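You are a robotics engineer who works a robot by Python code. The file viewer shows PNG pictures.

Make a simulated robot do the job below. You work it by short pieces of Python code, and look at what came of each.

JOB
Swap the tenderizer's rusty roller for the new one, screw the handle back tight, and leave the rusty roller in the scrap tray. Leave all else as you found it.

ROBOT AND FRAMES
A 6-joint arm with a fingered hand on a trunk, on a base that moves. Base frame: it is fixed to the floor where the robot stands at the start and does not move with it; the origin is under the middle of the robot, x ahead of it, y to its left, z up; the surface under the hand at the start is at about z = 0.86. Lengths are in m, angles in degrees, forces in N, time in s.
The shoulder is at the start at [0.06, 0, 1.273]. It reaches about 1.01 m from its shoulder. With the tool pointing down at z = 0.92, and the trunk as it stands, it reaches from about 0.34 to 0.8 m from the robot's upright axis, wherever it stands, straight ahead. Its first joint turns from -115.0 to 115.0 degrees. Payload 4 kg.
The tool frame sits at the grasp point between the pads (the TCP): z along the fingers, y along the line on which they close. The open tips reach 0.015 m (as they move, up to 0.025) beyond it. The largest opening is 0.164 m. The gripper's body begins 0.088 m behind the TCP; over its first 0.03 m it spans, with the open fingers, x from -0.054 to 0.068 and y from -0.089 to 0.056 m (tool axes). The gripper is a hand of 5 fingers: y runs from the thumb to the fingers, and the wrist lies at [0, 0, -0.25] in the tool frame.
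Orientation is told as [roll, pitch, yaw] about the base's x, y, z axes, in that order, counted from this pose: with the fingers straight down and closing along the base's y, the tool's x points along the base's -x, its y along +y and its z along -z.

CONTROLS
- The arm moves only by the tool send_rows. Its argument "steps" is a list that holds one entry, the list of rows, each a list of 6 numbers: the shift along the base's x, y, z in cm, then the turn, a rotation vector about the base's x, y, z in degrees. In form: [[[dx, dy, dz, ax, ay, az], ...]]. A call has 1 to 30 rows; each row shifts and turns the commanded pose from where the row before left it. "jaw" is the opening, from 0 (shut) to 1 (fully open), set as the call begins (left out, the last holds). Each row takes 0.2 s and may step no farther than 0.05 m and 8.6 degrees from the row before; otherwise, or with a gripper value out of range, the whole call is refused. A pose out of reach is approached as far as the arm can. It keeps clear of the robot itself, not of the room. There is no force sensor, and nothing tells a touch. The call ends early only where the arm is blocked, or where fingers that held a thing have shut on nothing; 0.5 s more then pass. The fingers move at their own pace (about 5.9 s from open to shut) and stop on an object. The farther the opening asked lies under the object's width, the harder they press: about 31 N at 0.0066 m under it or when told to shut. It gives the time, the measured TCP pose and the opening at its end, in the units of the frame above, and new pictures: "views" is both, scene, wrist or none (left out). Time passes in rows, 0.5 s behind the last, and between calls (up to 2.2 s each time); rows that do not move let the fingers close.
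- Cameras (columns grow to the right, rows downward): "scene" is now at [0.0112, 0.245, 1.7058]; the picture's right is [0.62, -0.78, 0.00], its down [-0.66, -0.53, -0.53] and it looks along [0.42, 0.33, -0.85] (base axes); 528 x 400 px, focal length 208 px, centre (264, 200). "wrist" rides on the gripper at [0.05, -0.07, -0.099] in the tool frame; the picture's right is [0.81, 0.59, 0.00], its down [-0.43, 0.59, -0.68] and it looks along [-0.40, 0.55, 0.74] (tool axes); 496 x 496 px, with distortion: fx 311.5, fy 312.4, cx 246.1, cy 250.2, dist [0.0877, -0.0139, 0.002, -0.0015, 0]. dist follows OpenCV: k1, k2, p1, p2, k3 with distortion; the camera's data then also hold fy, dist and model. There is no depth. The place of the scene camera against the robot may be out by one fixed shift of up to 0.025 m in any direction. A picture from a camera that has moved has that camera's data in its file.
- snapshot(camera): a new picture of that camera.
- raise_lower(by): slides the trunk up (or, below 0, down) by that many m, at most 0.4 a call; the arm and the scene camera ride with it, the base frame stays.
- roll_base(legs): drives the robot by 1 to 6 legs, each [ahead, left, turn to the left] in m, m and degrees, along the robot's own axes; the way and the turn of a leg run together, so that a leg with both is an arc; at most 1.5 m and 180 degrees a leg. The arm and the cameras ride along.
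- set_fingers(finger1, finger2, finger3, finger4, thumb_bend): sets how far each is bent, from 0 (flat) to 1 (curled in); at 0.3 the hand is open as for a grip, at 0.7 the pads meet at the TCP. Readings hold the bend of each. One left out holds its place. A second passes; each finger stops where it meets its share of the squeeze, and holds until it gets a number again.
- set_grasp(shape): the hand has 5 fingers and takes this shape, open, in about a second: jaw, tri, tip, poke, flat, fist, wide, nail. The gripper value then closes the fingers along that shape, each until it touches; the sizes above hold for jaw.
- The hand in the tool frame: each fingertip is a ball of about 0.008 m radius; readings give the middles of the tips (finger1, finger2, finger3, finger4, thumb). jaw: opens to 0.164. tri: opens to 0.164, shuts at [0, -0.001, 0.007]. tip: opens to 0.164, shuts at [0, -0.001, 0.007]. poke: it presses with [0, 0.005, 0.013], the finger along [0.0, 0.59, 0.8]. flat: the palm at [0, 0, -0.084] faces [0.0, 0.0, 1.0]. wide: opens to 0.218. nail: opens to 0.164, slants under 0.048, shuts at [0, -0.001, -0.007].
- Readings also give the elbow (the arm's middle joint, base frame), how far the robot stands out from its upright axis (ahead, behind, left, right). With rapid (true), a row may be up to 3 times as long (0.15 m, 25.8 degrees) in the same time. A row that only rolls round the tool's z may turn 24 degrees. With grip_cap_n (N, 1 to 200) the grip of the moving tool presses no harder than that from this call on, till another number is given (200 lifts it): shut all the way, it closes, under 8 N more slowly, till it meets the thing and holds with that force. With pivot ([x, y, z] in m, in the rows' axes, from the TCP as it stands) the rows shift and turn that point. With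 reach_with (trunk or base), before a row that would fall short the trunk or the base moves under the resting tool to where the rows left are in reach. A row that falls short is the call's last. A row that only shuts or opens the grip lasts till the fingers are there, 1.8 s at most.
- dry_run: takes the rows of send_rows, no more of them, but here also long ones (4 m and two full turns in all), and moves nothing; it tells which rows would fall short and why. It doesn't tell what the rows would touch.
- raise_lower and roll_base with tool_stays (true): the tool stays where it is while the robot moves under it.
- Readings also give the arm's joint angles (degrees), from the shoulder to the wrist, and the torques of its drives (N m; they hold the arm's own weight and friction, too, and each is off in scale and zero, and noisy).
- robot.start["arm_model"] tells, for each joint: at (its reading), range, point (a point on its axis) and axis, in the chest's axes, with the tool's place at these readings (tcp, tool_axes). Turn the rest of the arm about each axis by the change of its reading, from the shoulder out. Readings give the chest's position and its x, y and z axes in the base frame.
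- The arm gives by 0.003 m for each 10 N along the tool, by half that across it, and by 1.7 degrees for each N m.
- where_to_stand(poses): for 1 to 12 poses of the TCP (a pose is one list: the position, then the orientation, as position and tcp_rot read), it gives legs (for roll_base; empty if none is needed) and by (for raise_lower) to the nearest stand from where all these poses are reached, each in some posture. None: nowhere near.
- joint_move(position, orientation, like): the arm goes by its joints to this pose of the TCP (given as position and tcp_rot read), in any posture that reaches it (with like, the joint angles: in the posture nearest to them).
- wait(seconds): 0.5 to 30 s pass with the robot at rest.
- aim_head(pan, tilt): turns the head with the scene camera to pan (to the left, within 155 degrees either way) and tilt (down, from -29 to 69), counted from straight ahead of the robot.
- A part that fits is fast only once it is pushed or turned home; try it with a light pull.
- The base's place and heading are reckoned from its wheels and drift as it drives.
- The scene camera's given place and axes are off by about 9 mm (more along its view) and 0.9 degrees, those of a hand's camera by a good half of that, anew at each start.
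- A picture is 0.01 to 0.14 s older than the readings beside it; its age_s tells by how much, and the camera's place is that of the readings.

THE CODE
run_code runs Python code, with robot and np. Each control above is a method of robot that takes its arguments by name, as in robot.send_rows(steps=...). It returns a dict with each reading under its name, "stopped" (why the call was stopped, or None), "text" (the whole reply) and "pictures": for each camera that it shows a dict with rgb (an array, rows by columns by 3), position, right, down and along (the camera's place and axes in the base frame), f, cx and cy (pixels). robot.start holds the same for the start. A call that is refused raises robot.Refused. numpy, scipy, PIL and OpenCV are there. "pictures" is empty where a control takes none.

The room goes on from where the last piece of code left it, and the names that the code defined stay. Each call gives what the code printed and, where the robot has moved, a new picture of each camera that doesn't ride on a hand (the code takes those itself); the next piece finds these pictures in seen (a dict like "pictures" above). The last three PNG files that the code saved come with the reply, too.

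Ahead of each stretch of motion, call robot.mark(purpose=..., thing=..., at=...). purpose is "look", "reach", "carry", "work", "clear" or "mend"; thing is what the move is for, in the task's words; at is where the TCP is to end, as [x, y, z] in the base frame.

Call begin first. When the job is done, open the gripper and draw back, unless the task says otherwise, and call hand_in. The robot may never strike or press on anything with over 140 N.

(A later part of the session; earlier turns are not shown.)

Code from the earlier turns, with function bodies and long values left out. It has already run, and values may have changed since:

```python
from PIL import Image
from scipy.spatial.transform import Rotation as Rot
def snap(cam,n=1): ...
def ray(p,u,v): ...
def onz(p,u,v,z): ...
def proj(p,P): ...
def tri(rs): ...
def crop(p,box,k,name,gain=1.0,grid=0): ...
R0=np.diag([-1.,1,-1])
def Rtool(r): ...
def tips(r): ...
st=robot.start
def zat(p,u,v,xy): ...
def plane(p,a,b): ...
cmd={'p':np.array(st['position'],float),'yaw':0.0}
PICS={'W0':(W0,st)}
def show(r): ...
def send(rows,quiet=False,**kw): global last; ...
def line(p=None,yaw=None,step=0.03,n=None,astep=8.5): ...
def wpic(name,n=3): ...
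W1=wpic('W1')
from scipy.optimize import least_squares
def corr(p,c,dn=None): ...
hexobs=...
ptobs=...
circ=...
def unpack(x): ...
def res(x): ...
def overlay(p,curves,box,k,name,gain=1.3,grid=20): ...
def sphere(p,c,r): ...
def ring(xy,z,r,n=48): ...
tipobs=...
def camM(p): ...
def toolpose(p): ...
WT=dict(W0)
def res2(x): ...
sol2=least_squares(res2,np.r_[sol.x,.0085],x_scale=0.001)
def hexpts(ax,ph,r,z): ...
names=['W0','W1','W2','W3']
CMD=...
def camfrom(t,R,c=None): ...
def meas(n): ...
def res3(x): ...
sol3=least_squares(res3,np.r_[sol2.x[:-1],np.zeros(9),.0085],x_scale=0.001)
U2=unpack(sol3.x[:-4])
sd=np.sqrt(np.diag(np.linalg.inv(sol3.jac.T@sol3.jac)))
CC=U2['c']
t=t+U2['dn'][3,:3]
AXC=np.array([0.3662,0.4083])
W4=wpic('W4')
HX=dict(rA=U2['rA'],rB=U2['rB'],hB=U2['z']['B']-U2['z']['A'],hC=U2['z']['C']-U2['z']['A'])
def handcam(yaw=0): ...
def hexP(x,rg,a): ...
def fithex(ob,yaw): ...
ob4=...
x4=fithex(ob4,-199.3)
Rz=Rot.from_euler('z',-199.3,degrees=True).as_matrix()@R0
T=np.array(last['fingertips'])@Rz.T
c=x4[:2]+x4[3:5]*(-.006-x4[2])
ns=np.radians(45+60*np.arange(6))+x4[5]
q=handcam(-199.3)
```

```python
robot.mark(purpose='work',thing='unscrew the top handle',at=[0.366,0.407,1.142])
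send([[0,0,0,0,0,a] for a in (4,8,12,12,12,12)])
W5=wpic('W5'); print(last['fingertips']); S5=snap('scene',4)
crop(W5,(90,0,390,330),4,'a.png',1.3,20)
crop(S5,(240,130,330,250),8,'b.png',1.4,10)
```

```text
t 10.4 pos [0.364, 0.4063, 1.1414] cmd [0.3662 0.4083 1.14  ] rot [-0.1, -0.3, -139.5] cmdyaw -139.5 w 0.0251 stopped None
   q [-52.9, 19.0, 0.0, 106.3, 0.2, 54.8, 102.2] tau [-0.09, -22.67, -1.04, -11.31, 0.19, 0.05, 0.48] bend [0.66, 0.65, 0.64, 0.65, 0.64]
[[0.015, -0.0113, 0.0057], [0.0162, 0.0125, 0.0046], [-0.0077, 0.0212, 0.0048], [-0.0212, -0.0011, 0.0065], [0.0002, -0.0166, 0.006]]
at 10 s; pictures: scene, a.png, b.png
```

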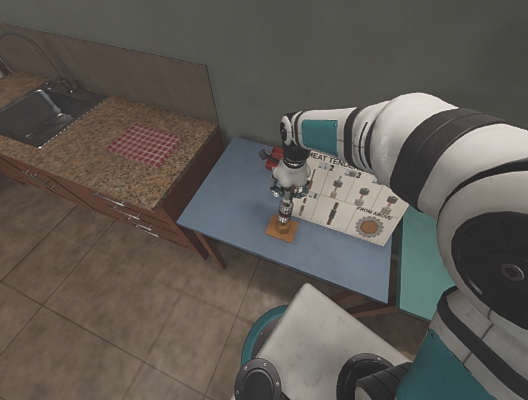

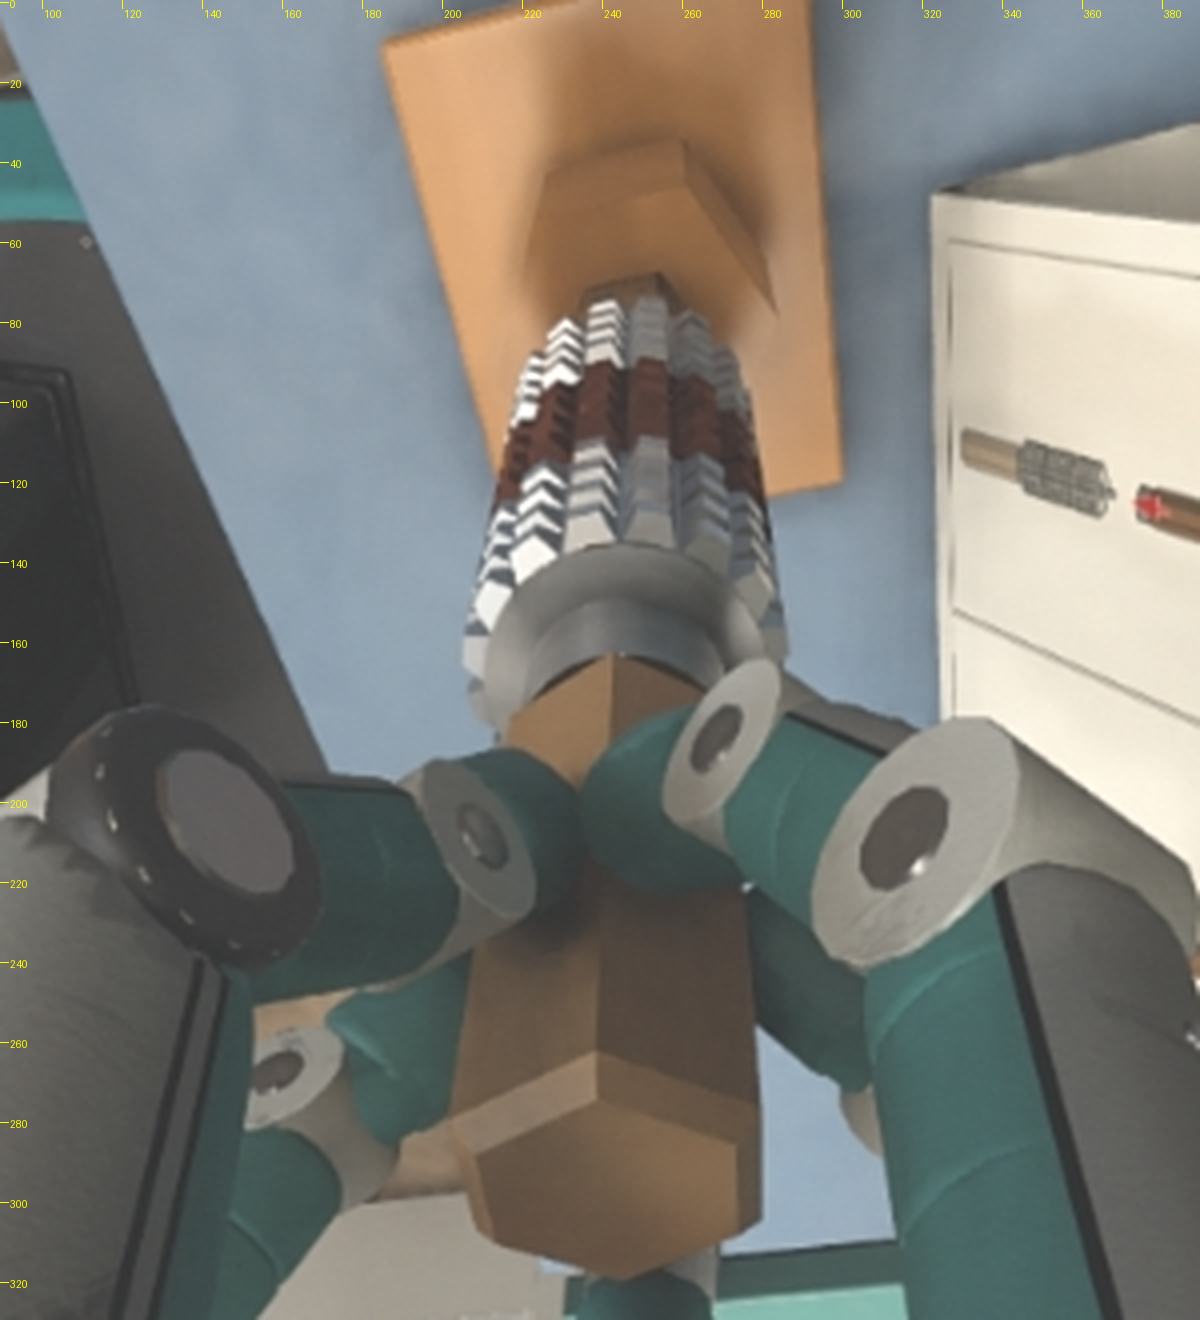

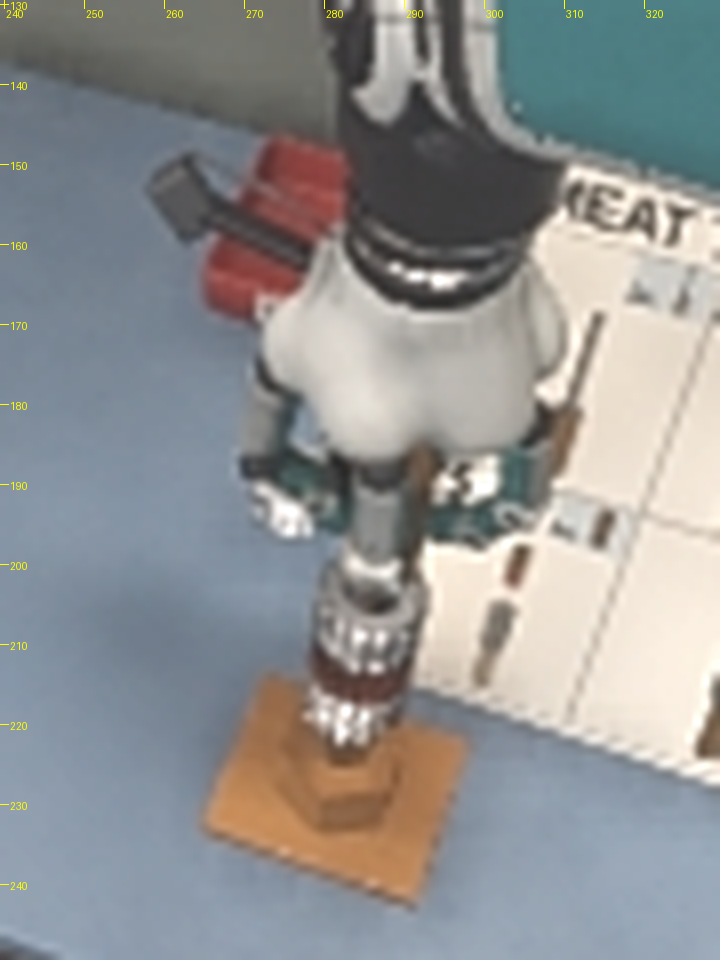

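```python
send([[0,0,0,0,0,a] for a in [8]+[18]*14+[8]],grip_cap_n=15)
W6=wpic('W6'); print(last['fingertips']); S6=snap('scene',4)
crop(W6,(90,0,390,330),4,'a.png',1.3,20)
crop(S6,(240,130,330,250),8,'b.png',1.4,10)
crop(W6,(0,0,496,496),2,'c.png',1.3,20)
```

```text
t 14.2 pos [0.3647, 0.4042, 1.1437] cmd [0.3662 0.4083 1.14  ] rot [0.2, 0.3, 128.6] cmdyaw 128.5 w 0.0241 stopped None
   q [-53.0, 18.9, 0.0, 106.1, -0.1, 55.1, -165.6] tau [0.18, -20.72, -1.28, -10.0, 0.24, 0.02, 0.51] bend [0.66, 0.64, 0.62, 0.64, 0.65]
[[0.0165, -0.0061, 0.0057], [0.0116, 0.0158, 0.0059], [-0.0137, 0.0196, 0.0073], [-0.0201, -0.0095, 0.0056], [-0.0001, -0.0182, 0.0064]]
at 14 s; pictures: scene, a.png, b.png, c.png
```

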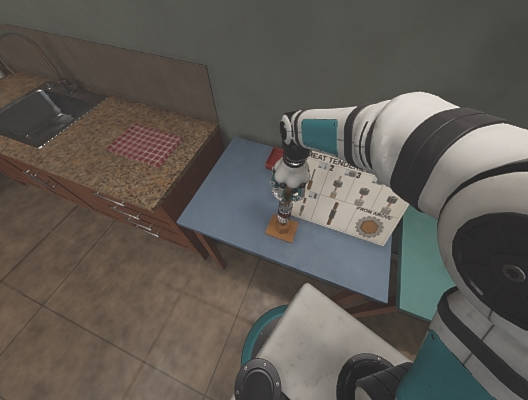

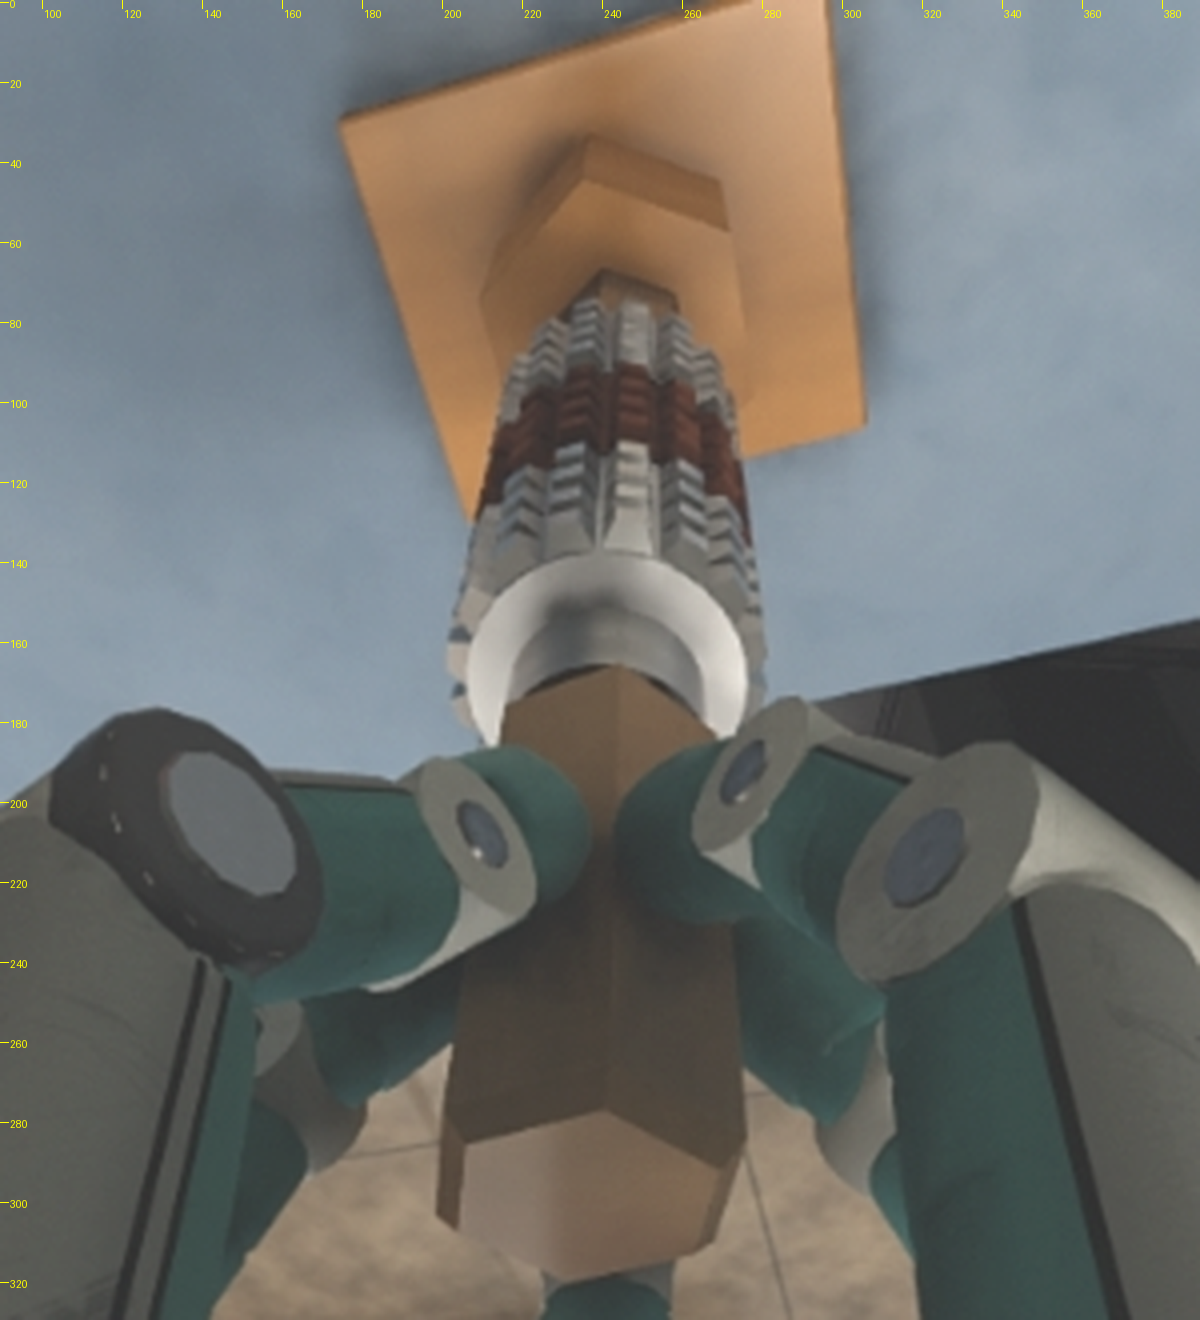

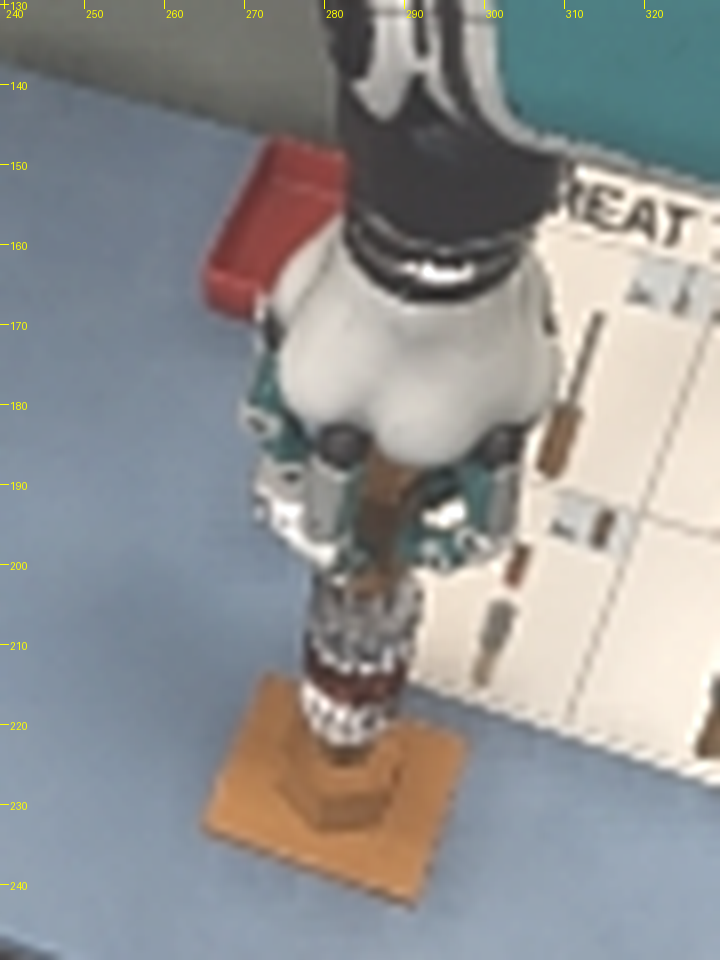

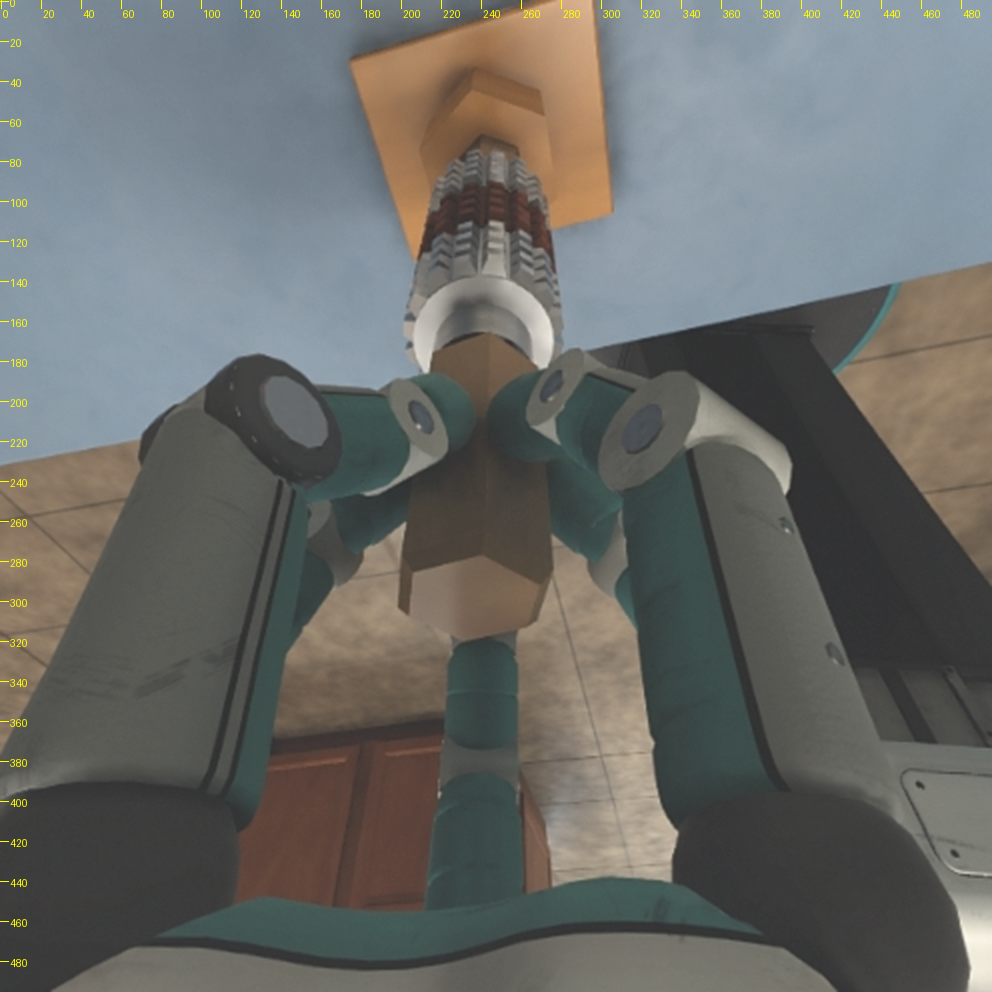

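```python
ims=[]
for n in ('W3','W4','W5','W6'):
    p=PICS[n][0]; ims.append(crop(p,(200,120,290,190),8,'t.png',1.4,10))
    u0={'W3':244,'W4':243,'W5':246,'W6':241}[n]
    g=p['rgb'][125:172,u0-2:u0+3].astype(float).mean(1)
    d=np.linalg.norm(np.diff(g,axis=0),axis=1)
    pk=[i for i in range(1,len(d)-1) if d[i]>d[i-1] and d[i]>=d[i+1] and d[i]>6]
    print(n,[(round(125.5+i+0.5*(d[i-1]-d[i+1])/(d[i-1]-2*d[i]+d[i+1]),2),round(d[i])) for i in pk])
def sheet(ims,cols,name):
    w=max(i.width for i in ims);h=max(i.height for i in ims)
    S=Image.new('RGB',(w*cols,h*(-(-len(ims)//cols))))
    for i,im in enumerate(ims): S.paste(im,((i%cols)*w,(i//cols)*h))
    S.save(name)
import os; os.remove('t.png')
sheet(ims,2,'a.png')
crop(W1,(120,270,300,370),7,'b.png',1.1,10)
```

```text
W3 [(np.float64(131.43), 39), (np.float64(136.34), 14), (np.float64(158.49), 32), (np.float64(160.65), 30)]
W4 [(np.float64(135.52), 38), (np.float64(163.74), 23), (np.float64(166.34), 33)]
W5 [(np.float64(127.62), 7), (np.float64(134.86), 18), (np.float64(144.73), 8), (np.float64(163.56), 30)]
W6 [(np.float64(130.45), 13), (np.float64(132.12), 8), (np.float64(134.2), 8), (np.float64(136.52), 17), (np.float64(146.6), 12), (np.float64(151.6), 8), (np.float64(155.22), 9), (np.float64(163.33), 7), (np.float64(165.54), 55), (np.float64(167.17), 11)]
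at 14 s; pictures: a.png, b.png
```

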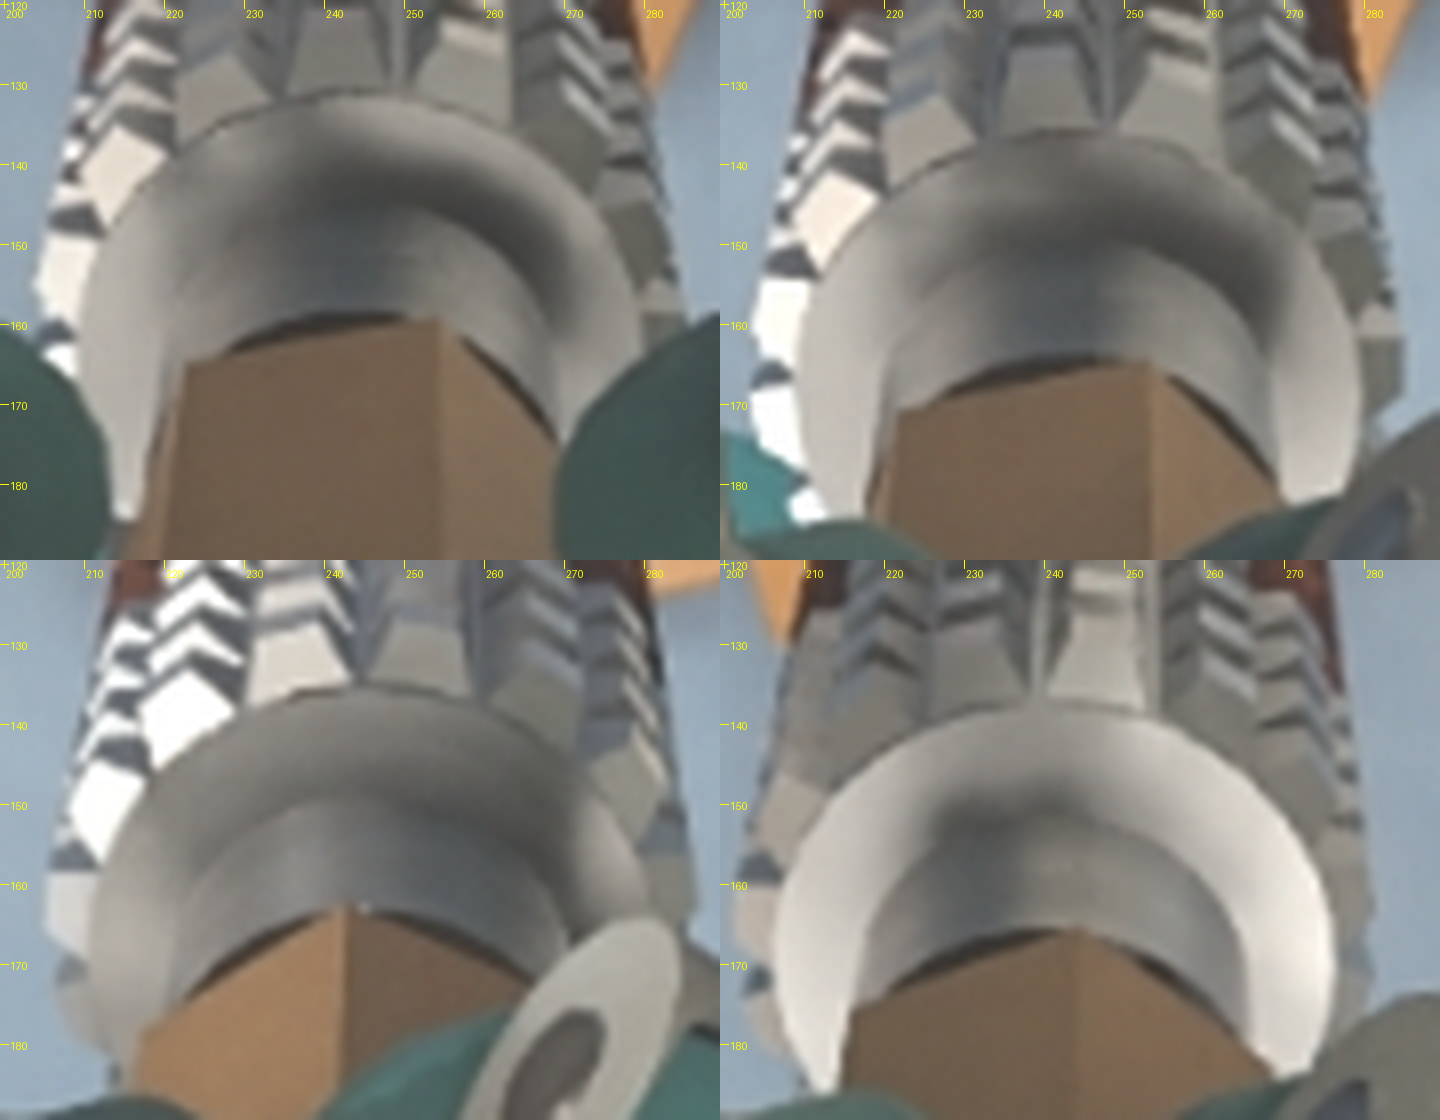

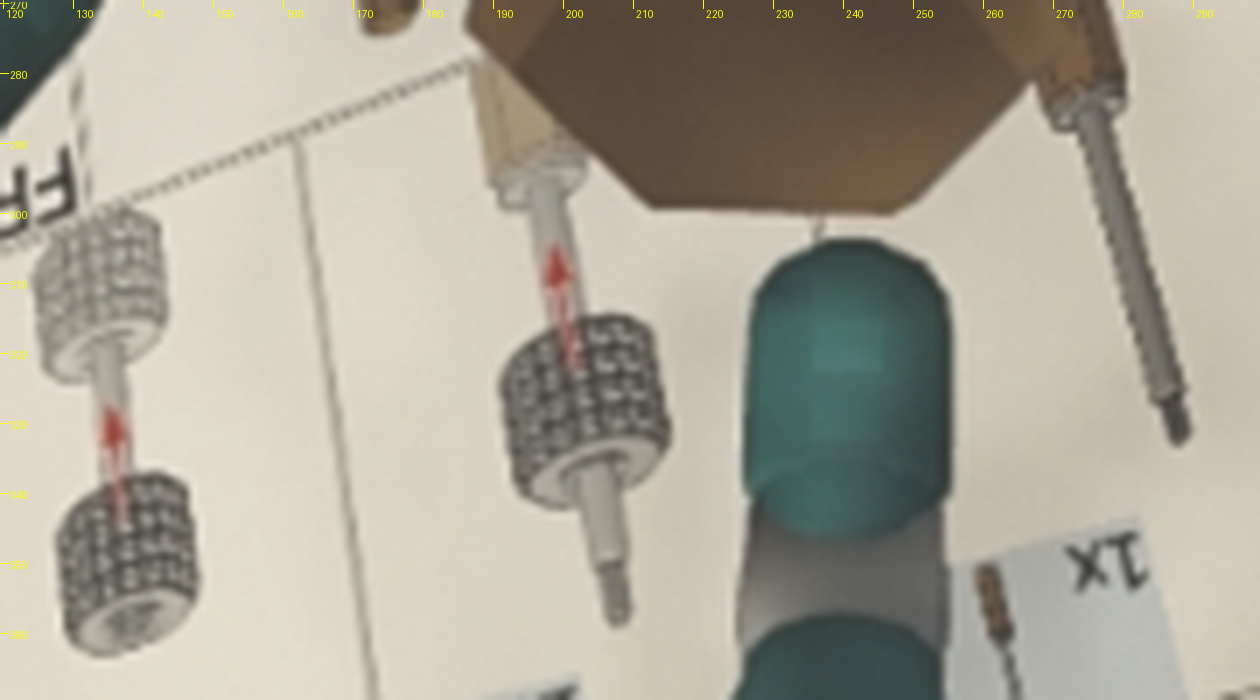

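```python
def edges(p,u0,v0=115,v1=175,th=6):
    g=p['rgb'][v0:v1,u0-2:u0+3].astype(float).mean(1)
    d=np.linalg.norm(np.diff(g,axis=0),axis=1)
    pk=[i for i in range(1,len(d)-1) if d[i]>d[i-1] and d[i]>=d[i+1] and d[i]>th]
    return [(float(round(v0+.5+i+0.5*(d[i-1]-d[i+1])/(d[i-1]-2*d[i]+d[i+1]),2)),int(d[i])) for i in pk]
def cmpv(ns,box,k,name,gain=1.4,cols=None):
    sheet([crop(PICS[n][0],box,k,name,gain,10) for n in ns],cols or len(ns),name)
robot.mark(purpose='work',thing='light pull on the top handle',at=[0.365,0.407,1.147])
send(line([*AXC,1.145],n=2))
W7=wpic('W7'); print(edges(W6,241)); print(edges(W7,241))
cmpv(['W6','W7'],(185,20,300,200),6,'a.png')
```

```text
t 15.1 pos [0.3642, 0.4045, 1.1449] cmd [0.3662 0.4083 1.145 ] rot [0.2, 0.3, 128.5] cmdyaw 128.5 w 0.0246 stopped None
   q [-53.1, 18.6, 0.0, 106.1, -0.2, 55.4, -165.3] tau [0.02, -24.23, -1.36, -12.45, 0.21, 0.08, 0.49] bend [0.66, 0.65, 0.62, 0.64, 0.65]
[(124.47, 12), (130.45, 12), (132.12, 7), (134.2, 8), (136.52, 16), (146.6, 12), (151.6, 7), (155.22, 8), (163.33, 7), (165.54, 55), (167.17, 11)]
[(124.51, 9), (129.83, 11), (132.77, 8), (134.17, 8), (136.55, 33), (146.36, 12), (149.41, 8), (153.88, 7), (162.48, 6), (165.48, 41)]
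at 15 s; pictures: scene, a.png
```

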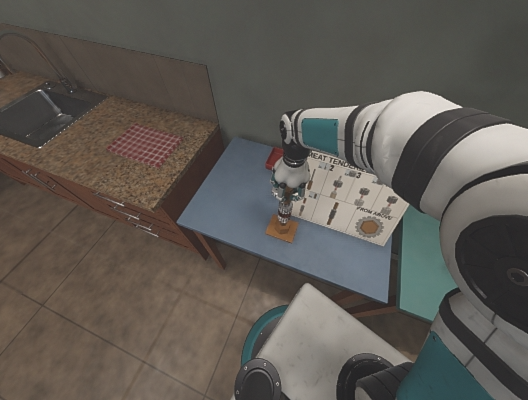

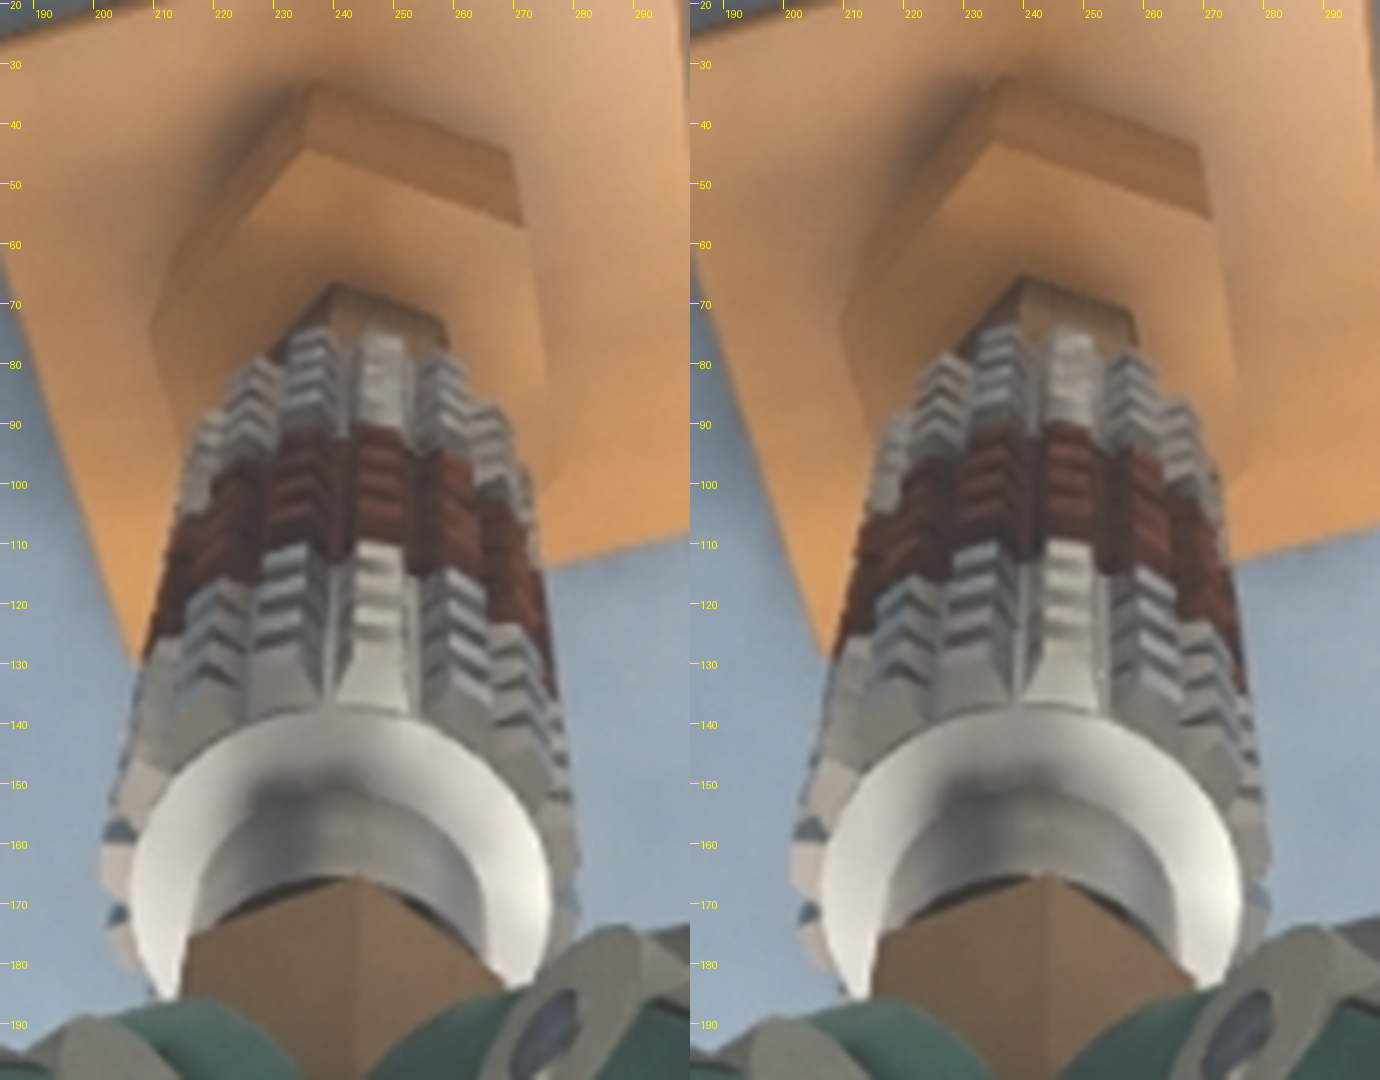

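```python
Z=[0]*6
def rollrows(d,amax=22):
    n=int(np.ceil(abs(d)/amax))+1
    w=np.r_[.5,np.ones(n-2),.5] if n>2 else np.ones(n)
    return [[0,0,0,0,0,a] for a in d*w/w.sum()]
robot.mark(purpose='work',thing='unscrew the top handle',at=[0.365,0.407,1.146])
send(line([*AXC,1.141]))
send([Z]+rollrows(-200-cmd['yaw'],23.5),jaw=0.29)
W8=wpic('W8')
send([Z],jaw=0.0,grip_cap_n=14); print(last['fingertips'])
W9=wpic('W9')
send(rollrows(312)+[[0,0,.25,0,0,8]]*2)
W10=wpic('W10'); print(last['fingertips'])
for p in (W8,W9,W10): print(edges(p,242))
cmpv(['W8','W9','W10'],(185,20,300,330),4,'a.png')
```

```text
t 15.8 pos [0.365, 0.405, 1.1433] cmd [0.3662 0.4083 1.141 ] rot [0.2, 0.3, 128.5] cmdyaw 128.5 w 0.024 stopped None
   q [-52.9, 19.0, 0.0, 106.0, -0.1, 55.1, -165.5] tau [-0.32, -21.6, -1.34, -10.91, 0.24, 0.03, 0.59] bend [0.66, 0.65, 0.62, 0.64, 0.65]
t 21.2 pos [0.366, 0.4067, 1.1426] cmd [0.3662 0.4083 1.141 ] rot [0.2, 0.0, 160.3] cmdyaw -200.0 w 0.0469 stopped None
   q [-53.0, 19.1, 0.0, 105.9, 0.0, 55.1, 162.7] tau [0.53, -19.02, -1.42, -9.16, 0.25, -0.03, 0.46] bend [0.58, 0.58, 0.58, 0.58, 0.59]
t 22.8 pos [0.3654, 0.4057, 1.1421] cmd [0.3662 0.4083 1.141 ] rot [0.2, 0.0, 160.3] cmdyaw -200.0 w 0.0234 stopped None
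   q [-53.0, 19.1, 0.0, 106.1, 0.0, 55.0, 162.7] tau [0.25, -20.43, -1.15, -9.17, 0.11, 0.15, 0.53] bend [0.63, 0.63, 0.64, 0.65, 0.65]
[[0.0198, -0.0075, 0.0063], [0.0132, 0.0182, 0.0067], [-0.0136, 0.0171, 0.0067], [-0.0184, -0.0062, 0.0061], [-0.0006, -0.0187, 0.0071]]
t 27.0 pos [0.3651, 0.4064, 1.1427] cmd [0.3662 0.4083 1.146 ] rot [-0.1, 0.2, 128.0] cmdyaw 128.0 w 0.0234 stopped None
   q [-53.1, 18.6, 0.0, 106.4, -0.2, 54.8, -164.7] tau [0.17, -24.41, -1.12, -13.41, 0.18, 0.21, 0.41] bend [0.63, 0.63, 0.64, 0.65, 0.65]
[[0.0201, -0.0055, 0.0069], [0.0132, 0.0182, 0.0067], [-0.0114, 0.017, 0.0078], [-0.0179, -0.0063, 0.0058], [0.0001, -0.018, 0.0067]]
[(117.83, 26), (120.56, 34), (130.61, 18), (132.26, 10), (159.61, 30), (162.03, 26)]
[(116.85, 24), (119.51, 42), (122.44, 31), (132.56, 20), (134.43, 18), (139.3, 8), (141.29, 7), (161.66, 26), (163.69, 29)]
[(120.7, 6), (132.62, 16), (144.36, 16), (148.59, 8), (161.59, 45), (163.52, 48)]
at 27 s; pictures: scene, a.png
```

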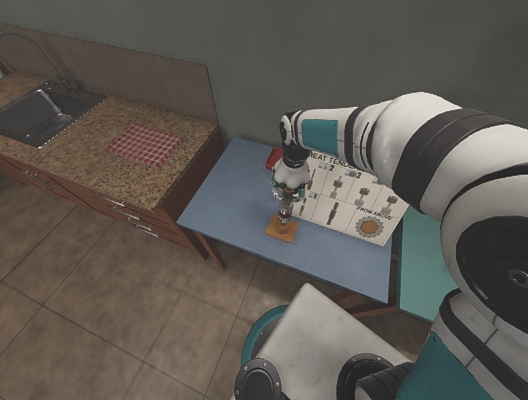

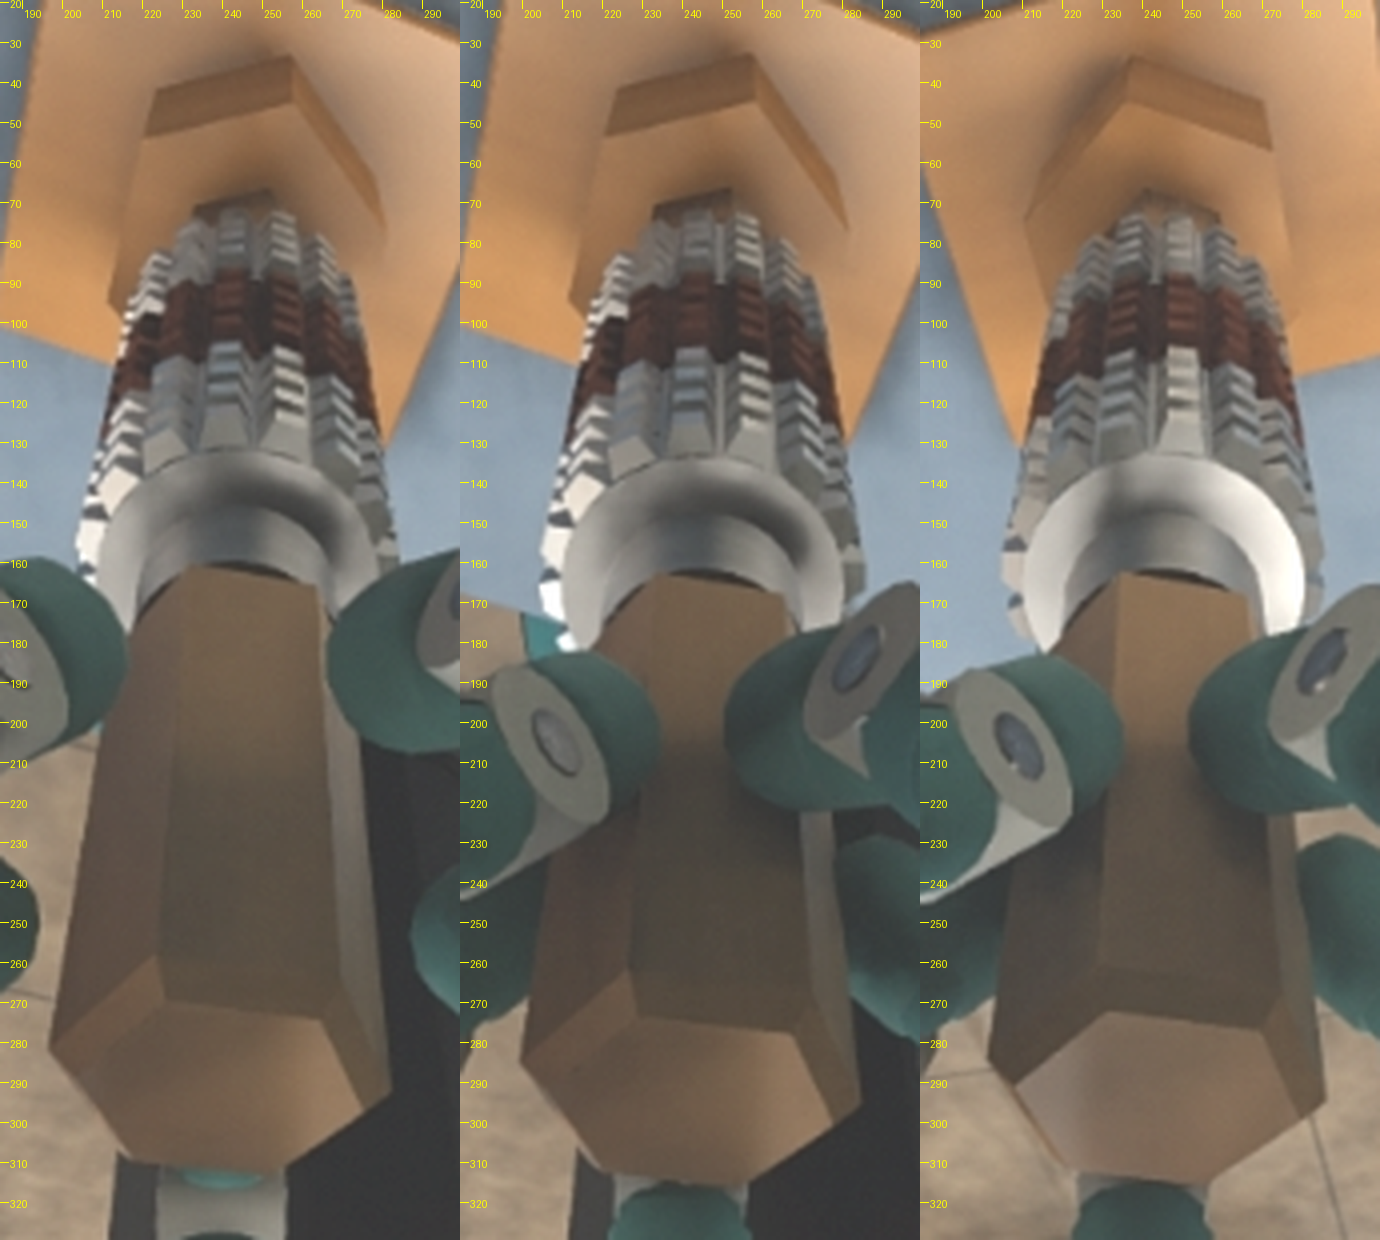

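```python
robot.mark(purpose='work',thing='light pull on the top handle',at=[0.365,0.407,1.149])
send(line([*AXC,1.150]))
W11=wpic('W11'); print(edges(W11,242))
cmpv(['W10','W11'],(185,20,300,200),6,'a.png')
```

```text
t 27.5 pos [0.364, 0.405, 1.1473] cmd [0.3662 0.4083 1.15  ] rot [0.0, 0.2, 128.0] cmdyaw 128.0 w 0.0234 stopped None
   q [-53.0, 18.3, 0.0, 106.1, -0.1, 55.4, -164.9] tau [0.22, -24.43, -1.35, -12.97, 0.13, 0.2, 0.46] bend [0.63, 0.63, 0.64, 0.65, 0.65]
[(133.32, 18), (144.63, 15), (161.77, 34), (163.6, 36)]
at 28 s; pictures: scene, a.png
```

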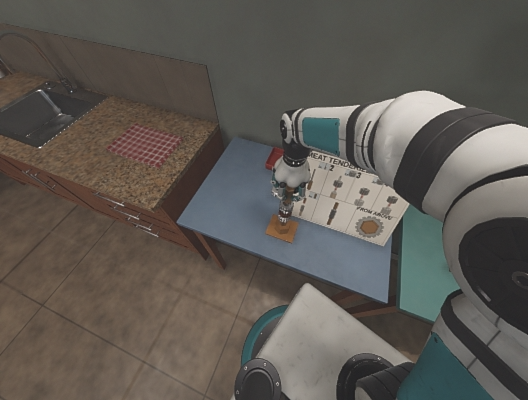

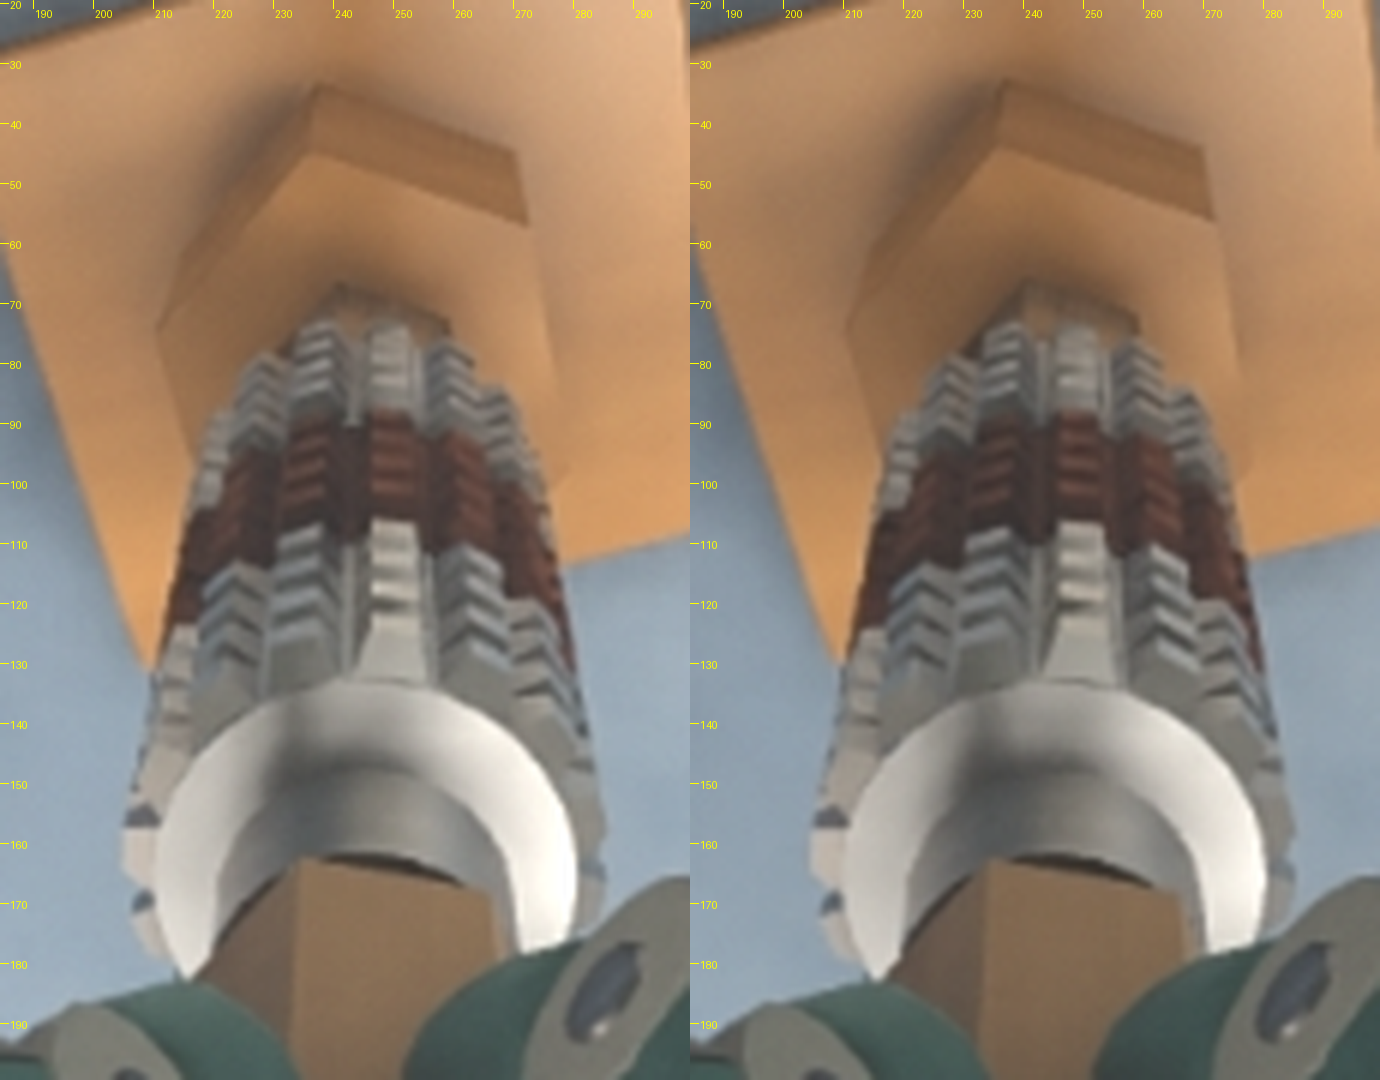

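```python
def unscrew_stroke(tag,z0):
    robot.mark(purpose='work',thing='unscrew the top handle',at=[0.365,0.407,z0+.006])
    send(line([*AXC,z0],n=2),quiet=True)
    send([Z]+rollrows(-200-cmd['yaw'],23.5),jaw=0.29); wpic(tag+'a')
    send([Z],jaw=0.0,grip_cap_n=14); wpic(tag+'b')
    send(rollrows(312)+[[0,0,.45,0,0,8]]*2); wpic(tag+'c'); print(last['fingertips'])
    for s in 'abc': print(edges(PICS[tag+s][0],242))
    cmpv([tag+s for s in 'abc'],(185,20,300,330),4,'a.png')
unscrew_stroke('U3',1.142)
```

```text
t 32.9 pos [0.3648, 0.4056, 1.1431] cmd [0.3662 0.4083 1.142 ] rot [0.0, -0.3, 160.0] cmdyaw -200.0 w 0.0486 stopped None
   q [-52.9, 19.1, 0.0, 105.8, 0.3, 55.3, 162.8] tau [-0.24, -20.05, -1.37, -9.09, 0.15, 0.01, 0.53] bend [0.58, 0.58, 0.59, 0.58, 0.58]
t 34.7 pos [0.3646, 0.4055, 1.1427] cmd [0.3662 0.4083 1.142 ] rot [0.4, -0.3, 160.2] cmdyaw -200.0 w 0.0269 stopped None
   q [-52.9, 19.1, 0.0, 105.8, 0.3, 55.2, 162.5] tau [0.26, -19.59, -1.23, -9.93, 0.13, 0.09, 0.43] bend [0.64, 0.64, 0.64, 0.64, 0.63]
t 38.7 pos [0.3664, 0.4058, 1.149] cmd [0.3662 0.4083 1.151 ] rot [0.2, 0.0, 128.1] cmdyaw 128.0 w 0.0265 stopped None
   q [-52.9, 18.4, 0.0, 105.8, 0.2, 55.7, -165.3] tau [0.49, -23.63, -1.27, -12.64, 0.06, 0.0, 0.47] bend [0.64, 0.64, 0.64, 0.63, 0.64]
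[[0.0198, -0.0073, 0.0063], [0.0122, 0.0166, 0.0067], [-0.0122, 0.0173, 0.0066], [-0.0218, -0.0059, 0.0066], [0.0, -0.0206, 0.0057]]
[(117.45, 27), (120.26, 20), (131.28, 28), (135.64, 9), (139.16, 6), (160.47, 27), (162.29, 21)]
[(117.85, 24), (120.58, 34), (130.76, 22), (139.63, 6), (141.32, 6), (146.76, 8), (160.9, 23), (163.35, 23)]
[(119.45, 10), (124.01, 6), (128.05, 8), (131.47, 13), (143.04, 17), (146.92, 14), (160.77, 40), (163.1, 24)]
at 39 s; pictures: scene, a.png
```

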